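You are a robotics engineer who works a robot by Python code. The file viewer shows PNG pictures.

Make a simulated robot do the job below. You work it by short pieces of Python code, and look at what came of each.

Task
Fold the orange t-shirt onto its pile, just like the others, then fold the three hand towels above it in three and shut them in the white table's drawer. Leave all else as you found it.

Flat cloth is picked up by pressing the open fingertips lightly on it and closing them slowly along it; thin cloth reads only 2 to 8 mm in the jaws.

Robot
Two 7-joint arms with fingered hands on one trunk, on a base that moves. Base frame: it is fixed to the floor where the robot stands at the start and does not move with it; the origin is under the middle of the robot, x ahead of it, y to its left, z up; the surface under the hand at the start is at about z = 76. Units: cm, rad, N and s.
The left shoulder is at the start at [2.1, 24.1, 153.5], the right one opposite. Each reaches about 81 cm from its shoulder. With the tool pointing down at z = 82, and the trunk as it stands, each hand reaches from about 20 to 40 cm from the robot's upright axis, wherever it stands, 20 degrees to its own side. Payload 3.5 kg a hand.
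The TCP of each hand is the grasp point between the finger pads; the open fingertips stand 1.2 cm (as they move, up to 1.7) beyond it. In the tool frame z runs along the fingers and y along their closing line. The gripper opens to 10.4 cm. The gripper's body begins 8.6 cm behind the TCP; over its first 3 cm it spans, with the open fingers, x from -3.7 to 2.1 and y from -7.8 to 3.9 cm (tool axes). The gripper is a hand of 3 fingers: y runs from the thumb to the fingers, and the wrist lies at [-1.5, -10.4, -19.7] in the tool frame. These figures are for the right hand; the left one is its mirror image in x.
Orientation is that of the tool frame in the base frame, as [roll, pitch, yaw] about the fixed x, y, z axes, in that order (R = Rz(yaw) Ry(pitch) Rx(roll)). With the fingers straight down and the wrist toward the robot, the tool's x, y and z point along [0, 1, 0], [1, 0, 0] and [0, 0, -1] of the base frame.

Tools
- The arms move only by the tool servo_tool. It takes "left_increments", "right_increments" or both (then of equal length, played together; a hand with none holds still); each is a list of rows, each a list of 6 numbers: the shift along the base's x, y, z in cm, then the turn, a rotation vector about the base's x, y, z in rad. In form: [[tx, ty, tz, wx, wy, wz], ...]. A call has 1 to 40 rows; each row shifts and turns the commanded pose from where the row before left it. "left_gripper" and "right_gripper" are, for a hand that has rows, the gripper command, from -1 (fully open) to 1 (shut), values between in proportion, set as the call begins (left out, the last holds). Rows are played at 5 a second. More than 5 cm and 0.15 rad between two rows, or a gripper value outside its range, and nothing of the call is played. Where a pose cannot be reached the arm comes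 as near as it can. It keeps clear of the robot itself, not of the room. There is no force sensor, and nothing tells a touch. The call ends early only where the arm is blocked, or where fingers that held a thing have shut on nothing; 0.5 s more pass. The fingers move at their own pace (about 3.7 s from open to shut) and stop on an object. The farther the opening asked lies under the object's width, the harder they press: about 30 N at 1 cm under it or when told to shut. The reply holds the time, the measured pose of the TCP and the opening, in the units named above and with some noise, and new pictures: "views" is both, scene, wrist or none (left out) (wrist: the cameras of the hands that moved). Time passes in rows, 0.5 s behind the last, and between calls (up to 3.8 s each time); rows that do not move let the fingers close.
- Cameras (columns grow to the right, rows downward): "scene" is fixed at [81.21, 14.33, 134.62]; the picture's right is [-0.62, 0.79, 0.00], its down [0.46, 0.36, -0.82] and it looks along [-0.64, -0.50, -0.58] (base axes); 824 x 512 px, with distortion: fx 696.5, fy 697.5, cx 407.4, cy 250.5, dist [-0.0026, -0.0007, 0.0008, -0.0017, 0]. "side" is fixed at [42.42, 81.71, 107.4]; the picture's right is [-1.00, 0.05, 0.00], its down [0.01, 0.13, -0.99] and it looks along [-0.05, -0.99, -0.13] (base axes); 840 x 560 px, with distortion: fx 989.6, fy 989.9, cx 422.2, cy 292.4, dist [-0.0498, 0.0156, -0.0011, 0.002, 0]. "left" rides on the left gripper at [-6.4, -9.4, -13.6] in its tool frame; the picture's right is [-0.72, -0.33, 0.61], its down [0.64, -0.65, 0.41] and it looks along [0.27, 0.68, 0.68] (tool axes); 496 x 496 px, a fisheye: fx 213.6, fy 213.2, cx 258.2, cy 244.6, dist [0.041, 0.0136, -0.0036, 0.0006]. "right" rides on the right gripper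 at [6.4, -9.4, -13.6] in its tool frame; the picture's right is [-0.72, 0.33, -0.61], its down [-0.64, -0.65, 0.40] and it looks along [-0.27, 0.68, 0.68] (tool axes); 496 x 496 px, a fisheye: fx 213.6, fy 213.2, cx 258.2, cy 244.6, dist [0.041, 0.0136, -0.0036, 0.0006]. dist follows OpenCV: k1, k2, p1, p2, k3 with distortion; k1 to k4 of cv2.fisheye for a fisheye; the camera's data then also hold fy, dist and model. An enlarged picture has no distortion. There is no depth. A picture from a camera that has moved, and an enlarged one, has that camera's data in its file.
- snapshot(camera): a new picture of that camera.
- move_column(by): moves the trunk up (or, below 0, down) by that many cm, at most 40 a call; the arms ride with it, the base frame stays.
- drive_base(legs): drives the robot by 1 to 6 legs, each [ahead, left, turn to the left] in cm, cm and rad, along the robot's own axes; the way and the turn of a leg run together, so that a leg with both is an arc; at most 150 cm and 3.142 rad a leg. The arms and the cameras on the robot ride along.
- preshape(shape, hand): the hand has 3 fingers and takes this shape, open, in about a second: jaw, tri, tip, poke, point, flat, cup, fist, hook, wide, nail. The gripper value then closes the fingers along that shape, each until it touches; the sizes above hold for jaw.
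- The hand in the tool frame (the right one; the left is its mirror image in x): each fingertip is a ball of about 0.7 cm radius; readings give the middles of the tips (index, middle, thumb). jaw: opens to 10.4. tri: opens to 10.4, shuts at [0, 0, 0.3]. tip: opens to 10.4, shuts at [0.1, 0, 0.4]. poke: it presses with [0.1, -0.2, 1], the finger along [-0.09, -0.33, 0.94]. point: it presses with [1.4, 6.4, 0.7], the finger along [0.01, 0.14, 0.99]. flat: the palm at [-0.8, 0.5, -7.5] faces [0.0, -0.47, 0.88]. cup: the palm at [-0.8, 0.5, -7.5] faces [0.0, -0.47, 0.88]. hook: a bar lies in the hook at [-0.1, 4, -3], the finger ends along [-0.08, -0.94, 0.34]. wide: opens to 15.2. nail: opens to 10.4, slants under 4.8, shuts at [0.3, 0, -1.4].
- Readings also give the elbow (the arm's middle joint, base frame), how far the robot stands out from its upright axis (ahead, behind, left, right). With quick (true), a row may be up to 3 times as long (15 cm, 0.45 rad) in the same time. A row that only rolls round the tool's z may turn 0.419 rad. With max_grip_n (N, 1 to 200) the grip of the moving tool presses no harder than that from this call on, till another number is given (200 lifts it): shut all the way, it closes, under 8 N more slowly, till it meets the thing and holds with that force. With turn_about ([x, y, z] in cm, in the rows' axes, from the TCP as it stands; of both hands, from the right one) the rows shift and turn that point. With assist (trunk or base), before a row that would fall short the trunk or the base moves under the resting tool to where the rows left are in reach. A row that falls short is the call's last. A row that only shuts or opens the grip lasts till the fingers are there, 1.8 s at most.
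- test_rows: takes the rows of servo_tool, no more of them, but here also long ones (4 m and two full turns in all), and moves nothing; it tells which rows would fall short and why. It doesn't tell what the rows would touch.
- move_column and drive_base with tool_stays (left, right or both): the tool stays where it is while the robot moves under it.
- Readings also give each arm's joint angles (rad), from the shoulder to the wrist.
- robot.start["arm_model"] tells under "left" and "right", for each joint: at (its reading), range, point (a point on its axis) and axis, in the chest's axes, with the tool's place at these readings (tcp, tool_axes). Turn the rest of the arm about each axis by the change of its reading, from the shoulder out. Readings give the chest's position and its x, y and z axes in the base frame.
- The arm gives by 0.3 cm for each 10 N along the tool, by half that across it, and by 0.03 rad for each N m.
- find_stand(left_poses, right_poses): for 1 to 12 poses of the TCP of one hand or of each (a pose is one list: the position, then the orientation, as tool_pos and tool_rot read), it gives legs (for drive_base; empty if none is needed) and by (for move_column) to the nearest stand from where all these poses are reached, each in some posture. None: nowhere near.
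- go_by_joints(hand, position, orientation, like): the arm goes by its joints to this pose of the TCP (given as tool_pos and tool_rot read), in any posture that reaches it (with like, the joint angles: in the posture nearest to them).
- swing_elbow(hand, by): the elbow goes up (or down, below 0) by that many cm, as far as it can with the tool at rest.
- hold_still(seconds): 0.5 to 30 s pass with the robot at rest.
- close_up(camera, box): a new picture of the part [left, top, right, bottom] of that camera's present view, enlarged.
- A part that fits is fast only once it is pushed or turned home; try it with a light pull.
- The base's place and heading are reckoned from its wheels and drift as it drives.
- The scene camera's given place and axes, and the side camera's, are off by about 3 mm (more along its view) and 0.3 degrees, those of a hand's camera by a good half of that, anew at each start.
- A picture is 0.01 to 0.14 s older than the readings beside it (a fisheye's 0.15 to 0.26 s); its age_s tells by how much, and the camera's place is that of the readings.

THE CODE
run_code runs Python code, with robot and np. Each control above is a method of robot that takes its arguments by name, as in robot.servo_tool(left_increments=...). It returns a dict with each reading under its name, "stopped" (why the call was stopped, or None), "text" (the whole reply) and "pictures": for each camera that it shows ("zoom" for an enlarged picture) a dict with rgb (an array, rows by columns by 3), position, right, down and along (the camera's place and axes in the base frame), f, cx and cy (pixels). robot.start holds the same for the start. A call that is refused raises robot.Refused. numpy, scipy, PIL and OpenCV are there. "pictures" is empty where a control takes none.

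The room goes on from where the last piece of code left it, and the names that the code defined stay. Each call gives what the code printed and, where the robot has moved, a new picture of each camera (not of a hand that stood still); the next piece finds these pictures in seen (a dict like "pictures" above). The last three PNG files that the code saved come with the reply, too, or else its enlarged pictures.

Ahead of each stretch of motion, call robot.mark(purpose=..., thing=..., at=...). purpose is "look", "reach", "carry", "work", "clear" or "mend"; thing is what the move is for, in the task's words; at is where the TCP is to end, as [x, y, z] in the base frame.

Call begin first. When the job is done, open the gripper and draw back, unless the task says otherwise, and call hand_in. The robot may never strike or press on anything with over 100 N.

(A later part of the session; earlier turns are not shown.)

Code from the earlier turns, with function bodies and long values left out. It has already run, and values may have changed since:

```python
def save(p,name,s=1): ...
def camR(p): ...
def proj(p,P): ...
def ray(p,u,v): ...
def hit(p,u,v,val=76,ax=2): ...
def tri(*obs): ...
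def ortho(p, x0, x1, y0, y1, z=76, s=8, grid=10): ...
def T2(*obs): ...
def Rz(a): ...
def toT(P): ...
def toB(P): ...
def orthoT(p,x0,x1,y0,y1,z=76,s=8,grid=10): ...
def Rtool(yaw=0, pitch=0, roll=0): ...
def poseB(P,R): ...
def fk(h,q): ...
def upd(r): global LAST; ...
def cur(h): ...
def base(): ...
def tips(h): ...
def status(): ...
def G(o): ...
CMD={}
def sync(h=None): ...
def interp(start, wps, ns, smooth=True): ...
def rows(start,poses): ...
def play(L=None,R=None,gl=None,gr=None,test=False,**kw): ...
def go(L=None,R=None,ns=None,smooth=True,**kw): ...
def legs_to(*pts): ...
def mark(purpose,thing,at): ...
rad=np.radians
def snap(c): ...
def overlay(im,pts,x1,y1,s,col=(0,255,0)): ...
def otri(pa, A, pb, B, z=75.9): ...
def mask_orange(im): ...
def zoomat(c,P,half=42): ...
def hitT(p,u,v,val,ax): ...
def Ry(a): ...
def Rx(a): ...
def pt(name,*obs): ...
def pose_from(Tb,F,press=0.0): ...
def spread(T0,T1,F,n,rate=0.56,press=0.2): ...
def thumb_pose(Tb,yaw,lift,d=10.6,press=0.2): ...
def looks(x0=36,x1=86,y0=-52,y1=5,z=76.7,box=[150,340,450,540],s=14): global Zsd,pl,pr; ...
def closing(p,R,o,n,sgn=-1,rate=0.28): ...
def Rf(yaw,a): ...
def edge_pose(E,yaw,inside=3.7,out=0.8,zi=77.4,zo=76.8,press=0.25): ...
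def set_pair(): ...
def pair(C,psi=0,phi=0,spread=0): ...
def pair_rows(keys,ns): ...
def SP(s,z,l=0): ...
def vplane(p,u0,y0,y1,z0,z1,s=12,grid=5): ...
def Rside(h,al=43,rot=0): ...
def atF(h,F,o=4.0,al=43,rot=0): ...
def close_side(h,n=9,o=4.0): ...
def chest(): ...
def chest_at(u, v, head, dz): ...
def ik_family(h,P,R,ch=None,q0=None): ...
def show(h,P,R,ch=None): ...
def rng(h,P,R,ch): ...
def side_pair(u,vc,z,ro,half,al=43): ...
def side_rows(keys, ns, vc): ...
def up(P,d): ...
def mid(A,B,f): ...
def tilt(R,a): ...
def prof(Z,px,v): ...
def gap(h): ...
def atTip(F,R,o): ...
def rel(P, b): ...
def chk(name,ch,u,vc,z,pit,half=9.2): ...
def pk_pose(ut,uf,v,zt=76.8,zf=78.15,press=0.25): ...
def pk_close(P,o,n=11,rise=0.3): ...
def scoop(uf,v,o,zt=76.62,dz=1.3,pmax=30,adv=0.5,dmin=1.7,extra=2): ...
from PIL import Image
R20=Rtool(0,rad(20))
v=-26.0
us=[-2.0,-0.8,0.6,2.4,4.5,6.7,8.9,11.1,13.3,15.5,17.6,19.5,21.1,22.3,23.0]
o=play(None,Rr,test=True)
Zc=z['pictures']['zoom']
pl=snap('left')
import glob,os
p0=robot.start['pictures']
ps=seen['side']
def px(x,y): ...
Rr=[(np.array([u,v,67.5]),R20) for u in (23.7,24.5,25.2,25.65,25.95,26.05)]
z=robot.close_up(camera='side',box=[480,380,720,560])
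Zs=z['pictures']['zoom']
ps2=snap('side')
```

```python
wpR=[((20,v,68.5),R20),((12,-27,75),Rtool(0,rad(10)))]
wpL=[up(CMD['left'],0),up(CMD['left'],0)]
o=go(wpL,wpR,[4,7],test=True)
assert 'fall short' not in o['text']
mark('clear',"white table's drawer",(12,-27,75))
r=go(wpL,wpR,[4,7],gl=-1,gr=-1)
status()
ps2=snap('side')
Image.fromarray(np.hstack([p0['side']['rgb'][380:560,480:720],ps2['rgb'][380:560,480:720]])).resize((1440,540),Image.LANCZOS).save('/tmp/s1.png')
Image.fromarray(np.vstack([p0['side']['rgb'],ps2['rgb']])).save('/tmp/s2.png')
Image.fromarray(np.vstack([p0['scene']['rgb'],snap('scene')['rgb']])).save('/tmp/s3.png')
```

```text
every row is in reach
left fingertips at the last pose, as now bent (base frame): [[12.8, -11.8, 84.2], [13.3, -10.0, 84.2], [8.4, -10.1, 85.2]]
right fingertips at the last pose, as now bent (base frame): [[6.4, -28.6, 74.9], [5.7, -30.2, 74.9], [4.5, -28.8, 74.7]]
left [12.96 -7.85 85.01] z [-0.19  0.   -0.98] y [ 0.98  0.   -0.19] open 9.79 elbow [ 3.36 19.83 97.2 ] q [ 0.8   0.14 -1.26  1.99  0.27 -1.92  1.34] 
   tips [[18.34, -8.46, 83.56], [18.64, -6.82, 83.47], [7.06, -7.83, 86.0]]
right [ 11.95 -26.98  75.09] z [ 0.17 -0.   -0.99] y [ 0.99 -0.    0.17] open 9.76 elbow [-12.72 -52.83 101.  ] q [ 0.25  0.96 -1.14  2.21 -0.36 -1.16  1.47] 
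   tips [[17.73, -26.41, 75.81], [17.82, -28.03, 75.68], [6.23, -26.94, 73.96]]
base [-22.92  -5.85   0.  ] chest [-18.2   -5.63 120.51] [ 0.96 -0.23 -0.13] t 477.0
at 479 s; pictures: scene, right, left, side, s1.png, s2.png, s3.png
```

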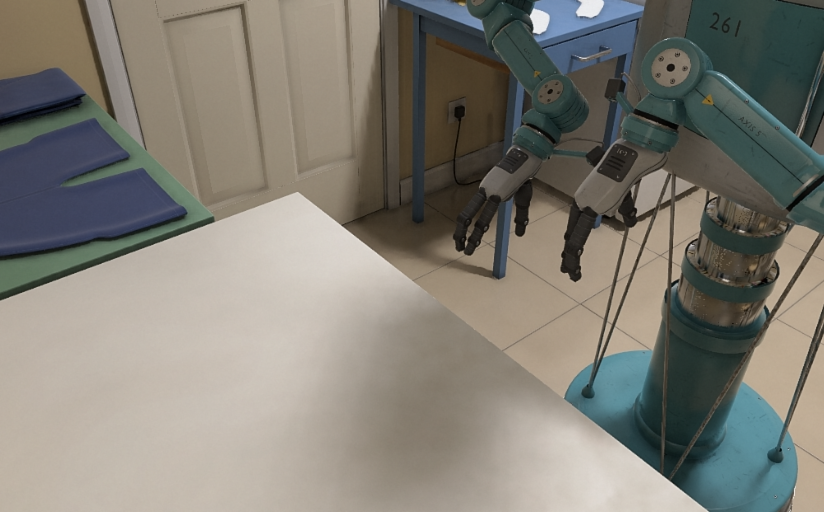

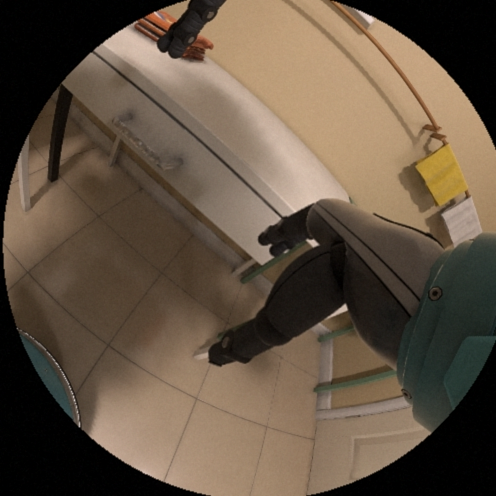

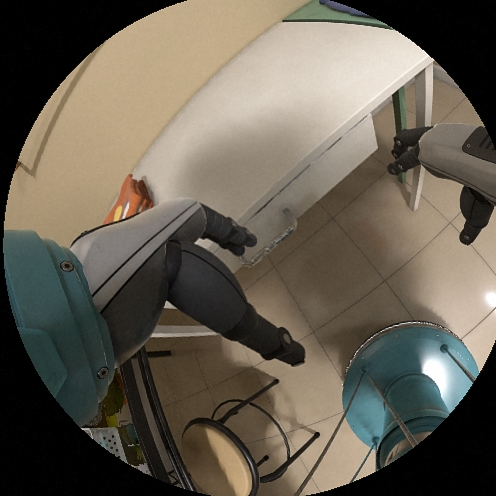

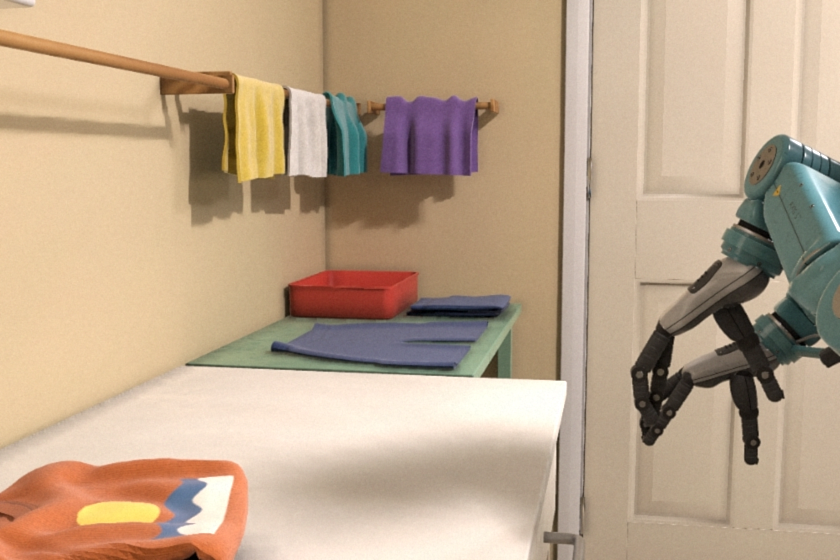

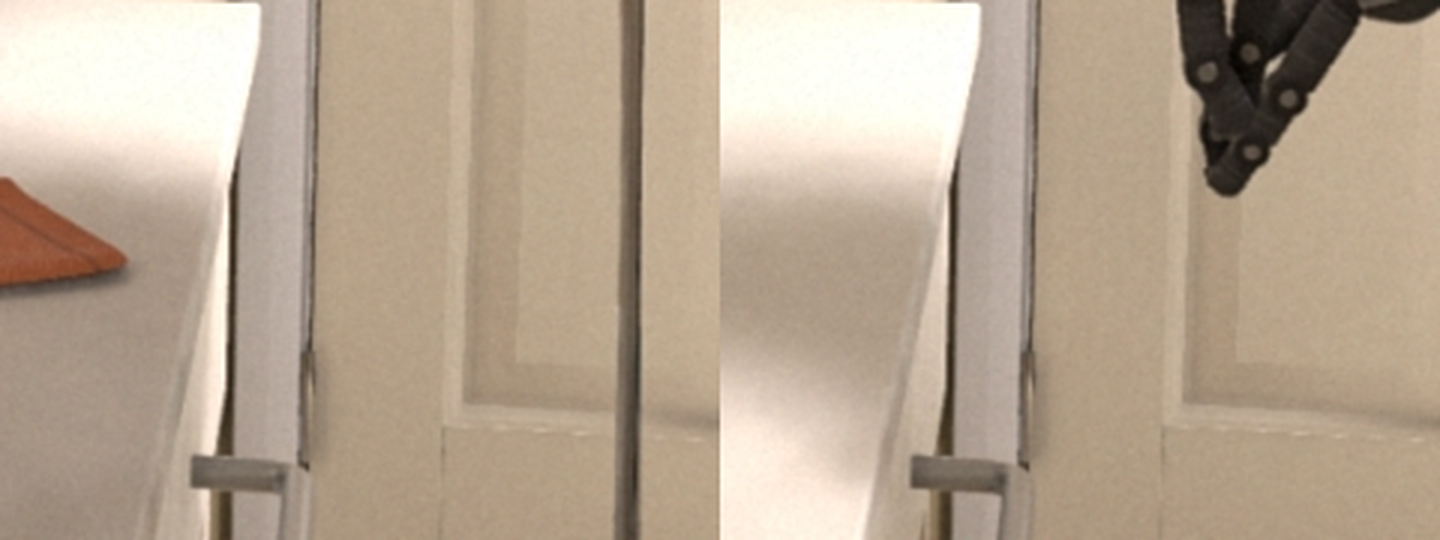

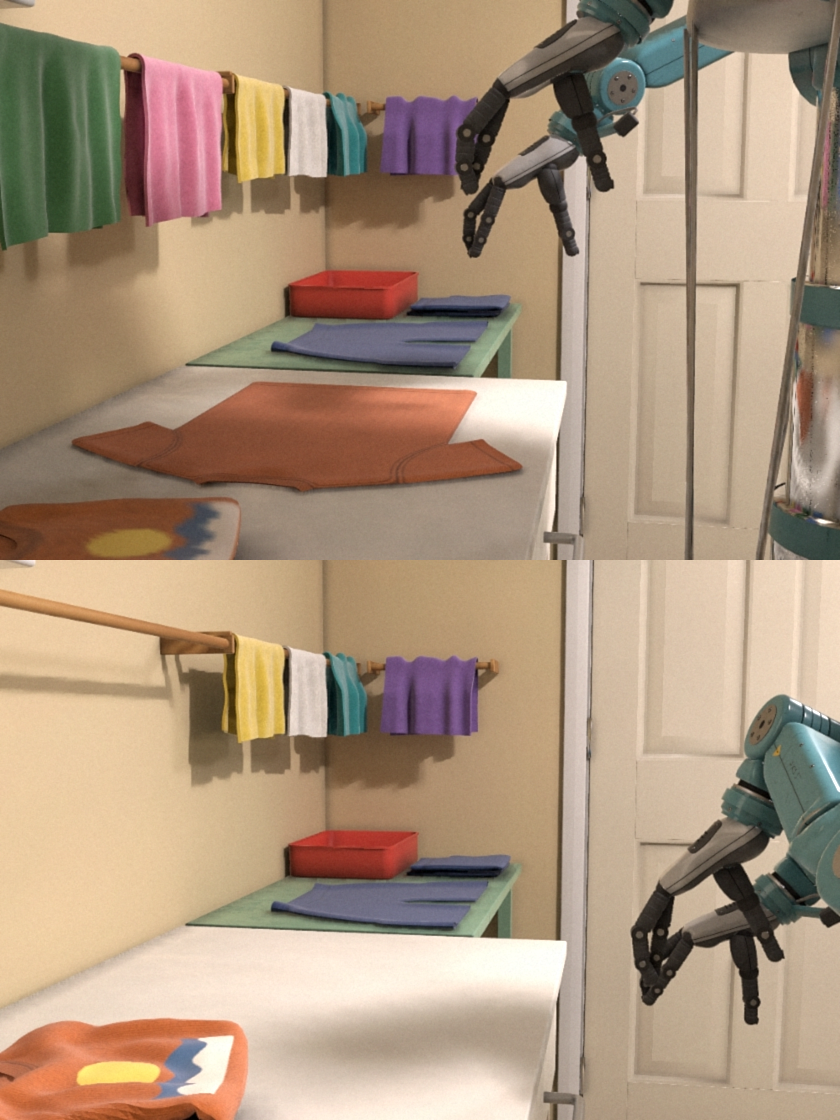

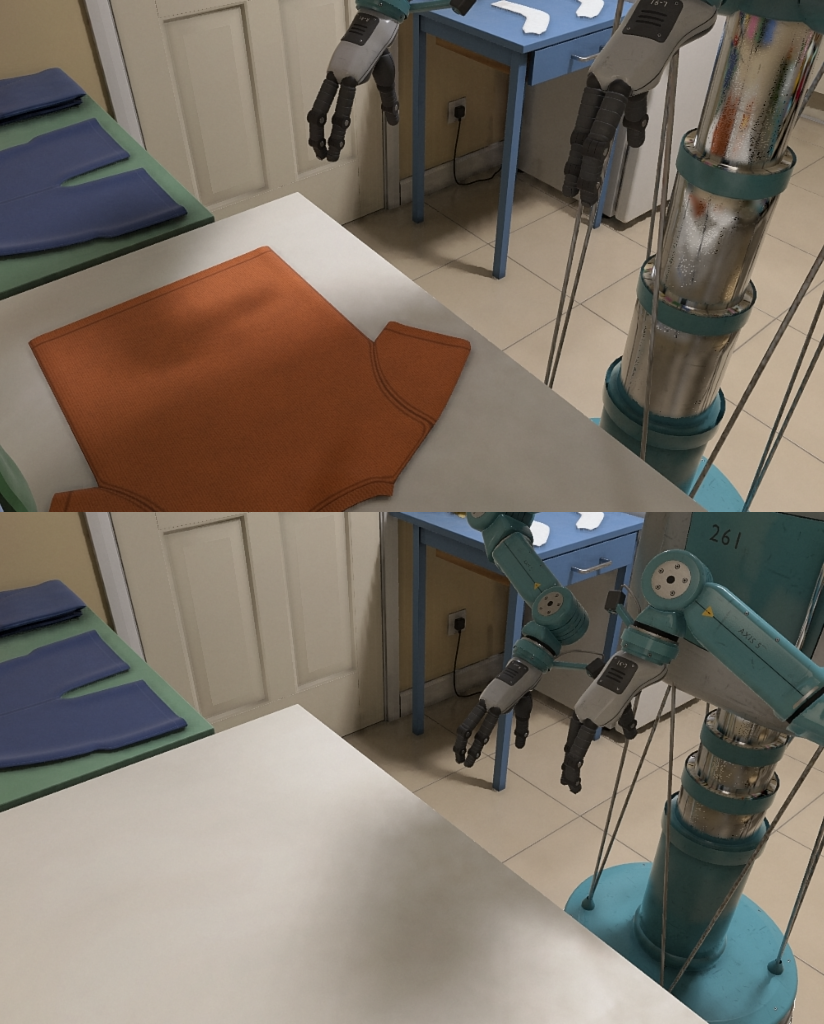

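```python
z=robot.close_up(camera='side',box=[0,400,280,560]); Image.fromarray(z['pictures']['zoom']['rgb']).save('/tmp/a.png')
z=robot.close_up(camera='right',box=[50,0,310,280]); Image.fromarray(z['pictures']['zoom']['rgb']).save('/tmp/b.png')
```

```text
at 482 s; pictures: a.png, b.png
```

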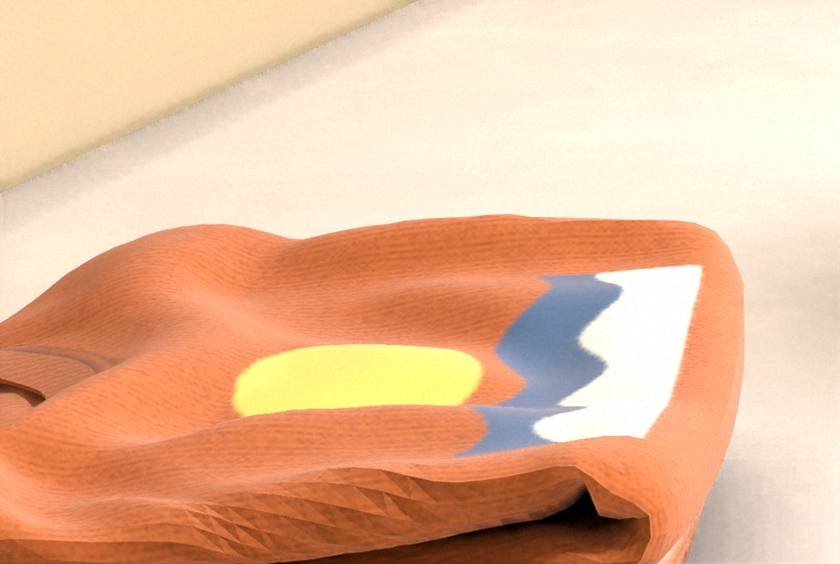

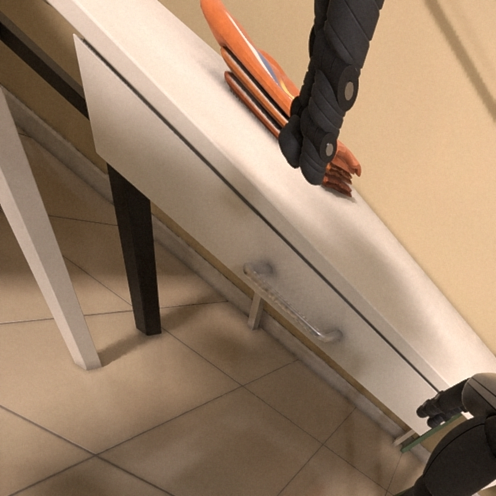

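Request:
hand_in()

```text
Handed in.
```

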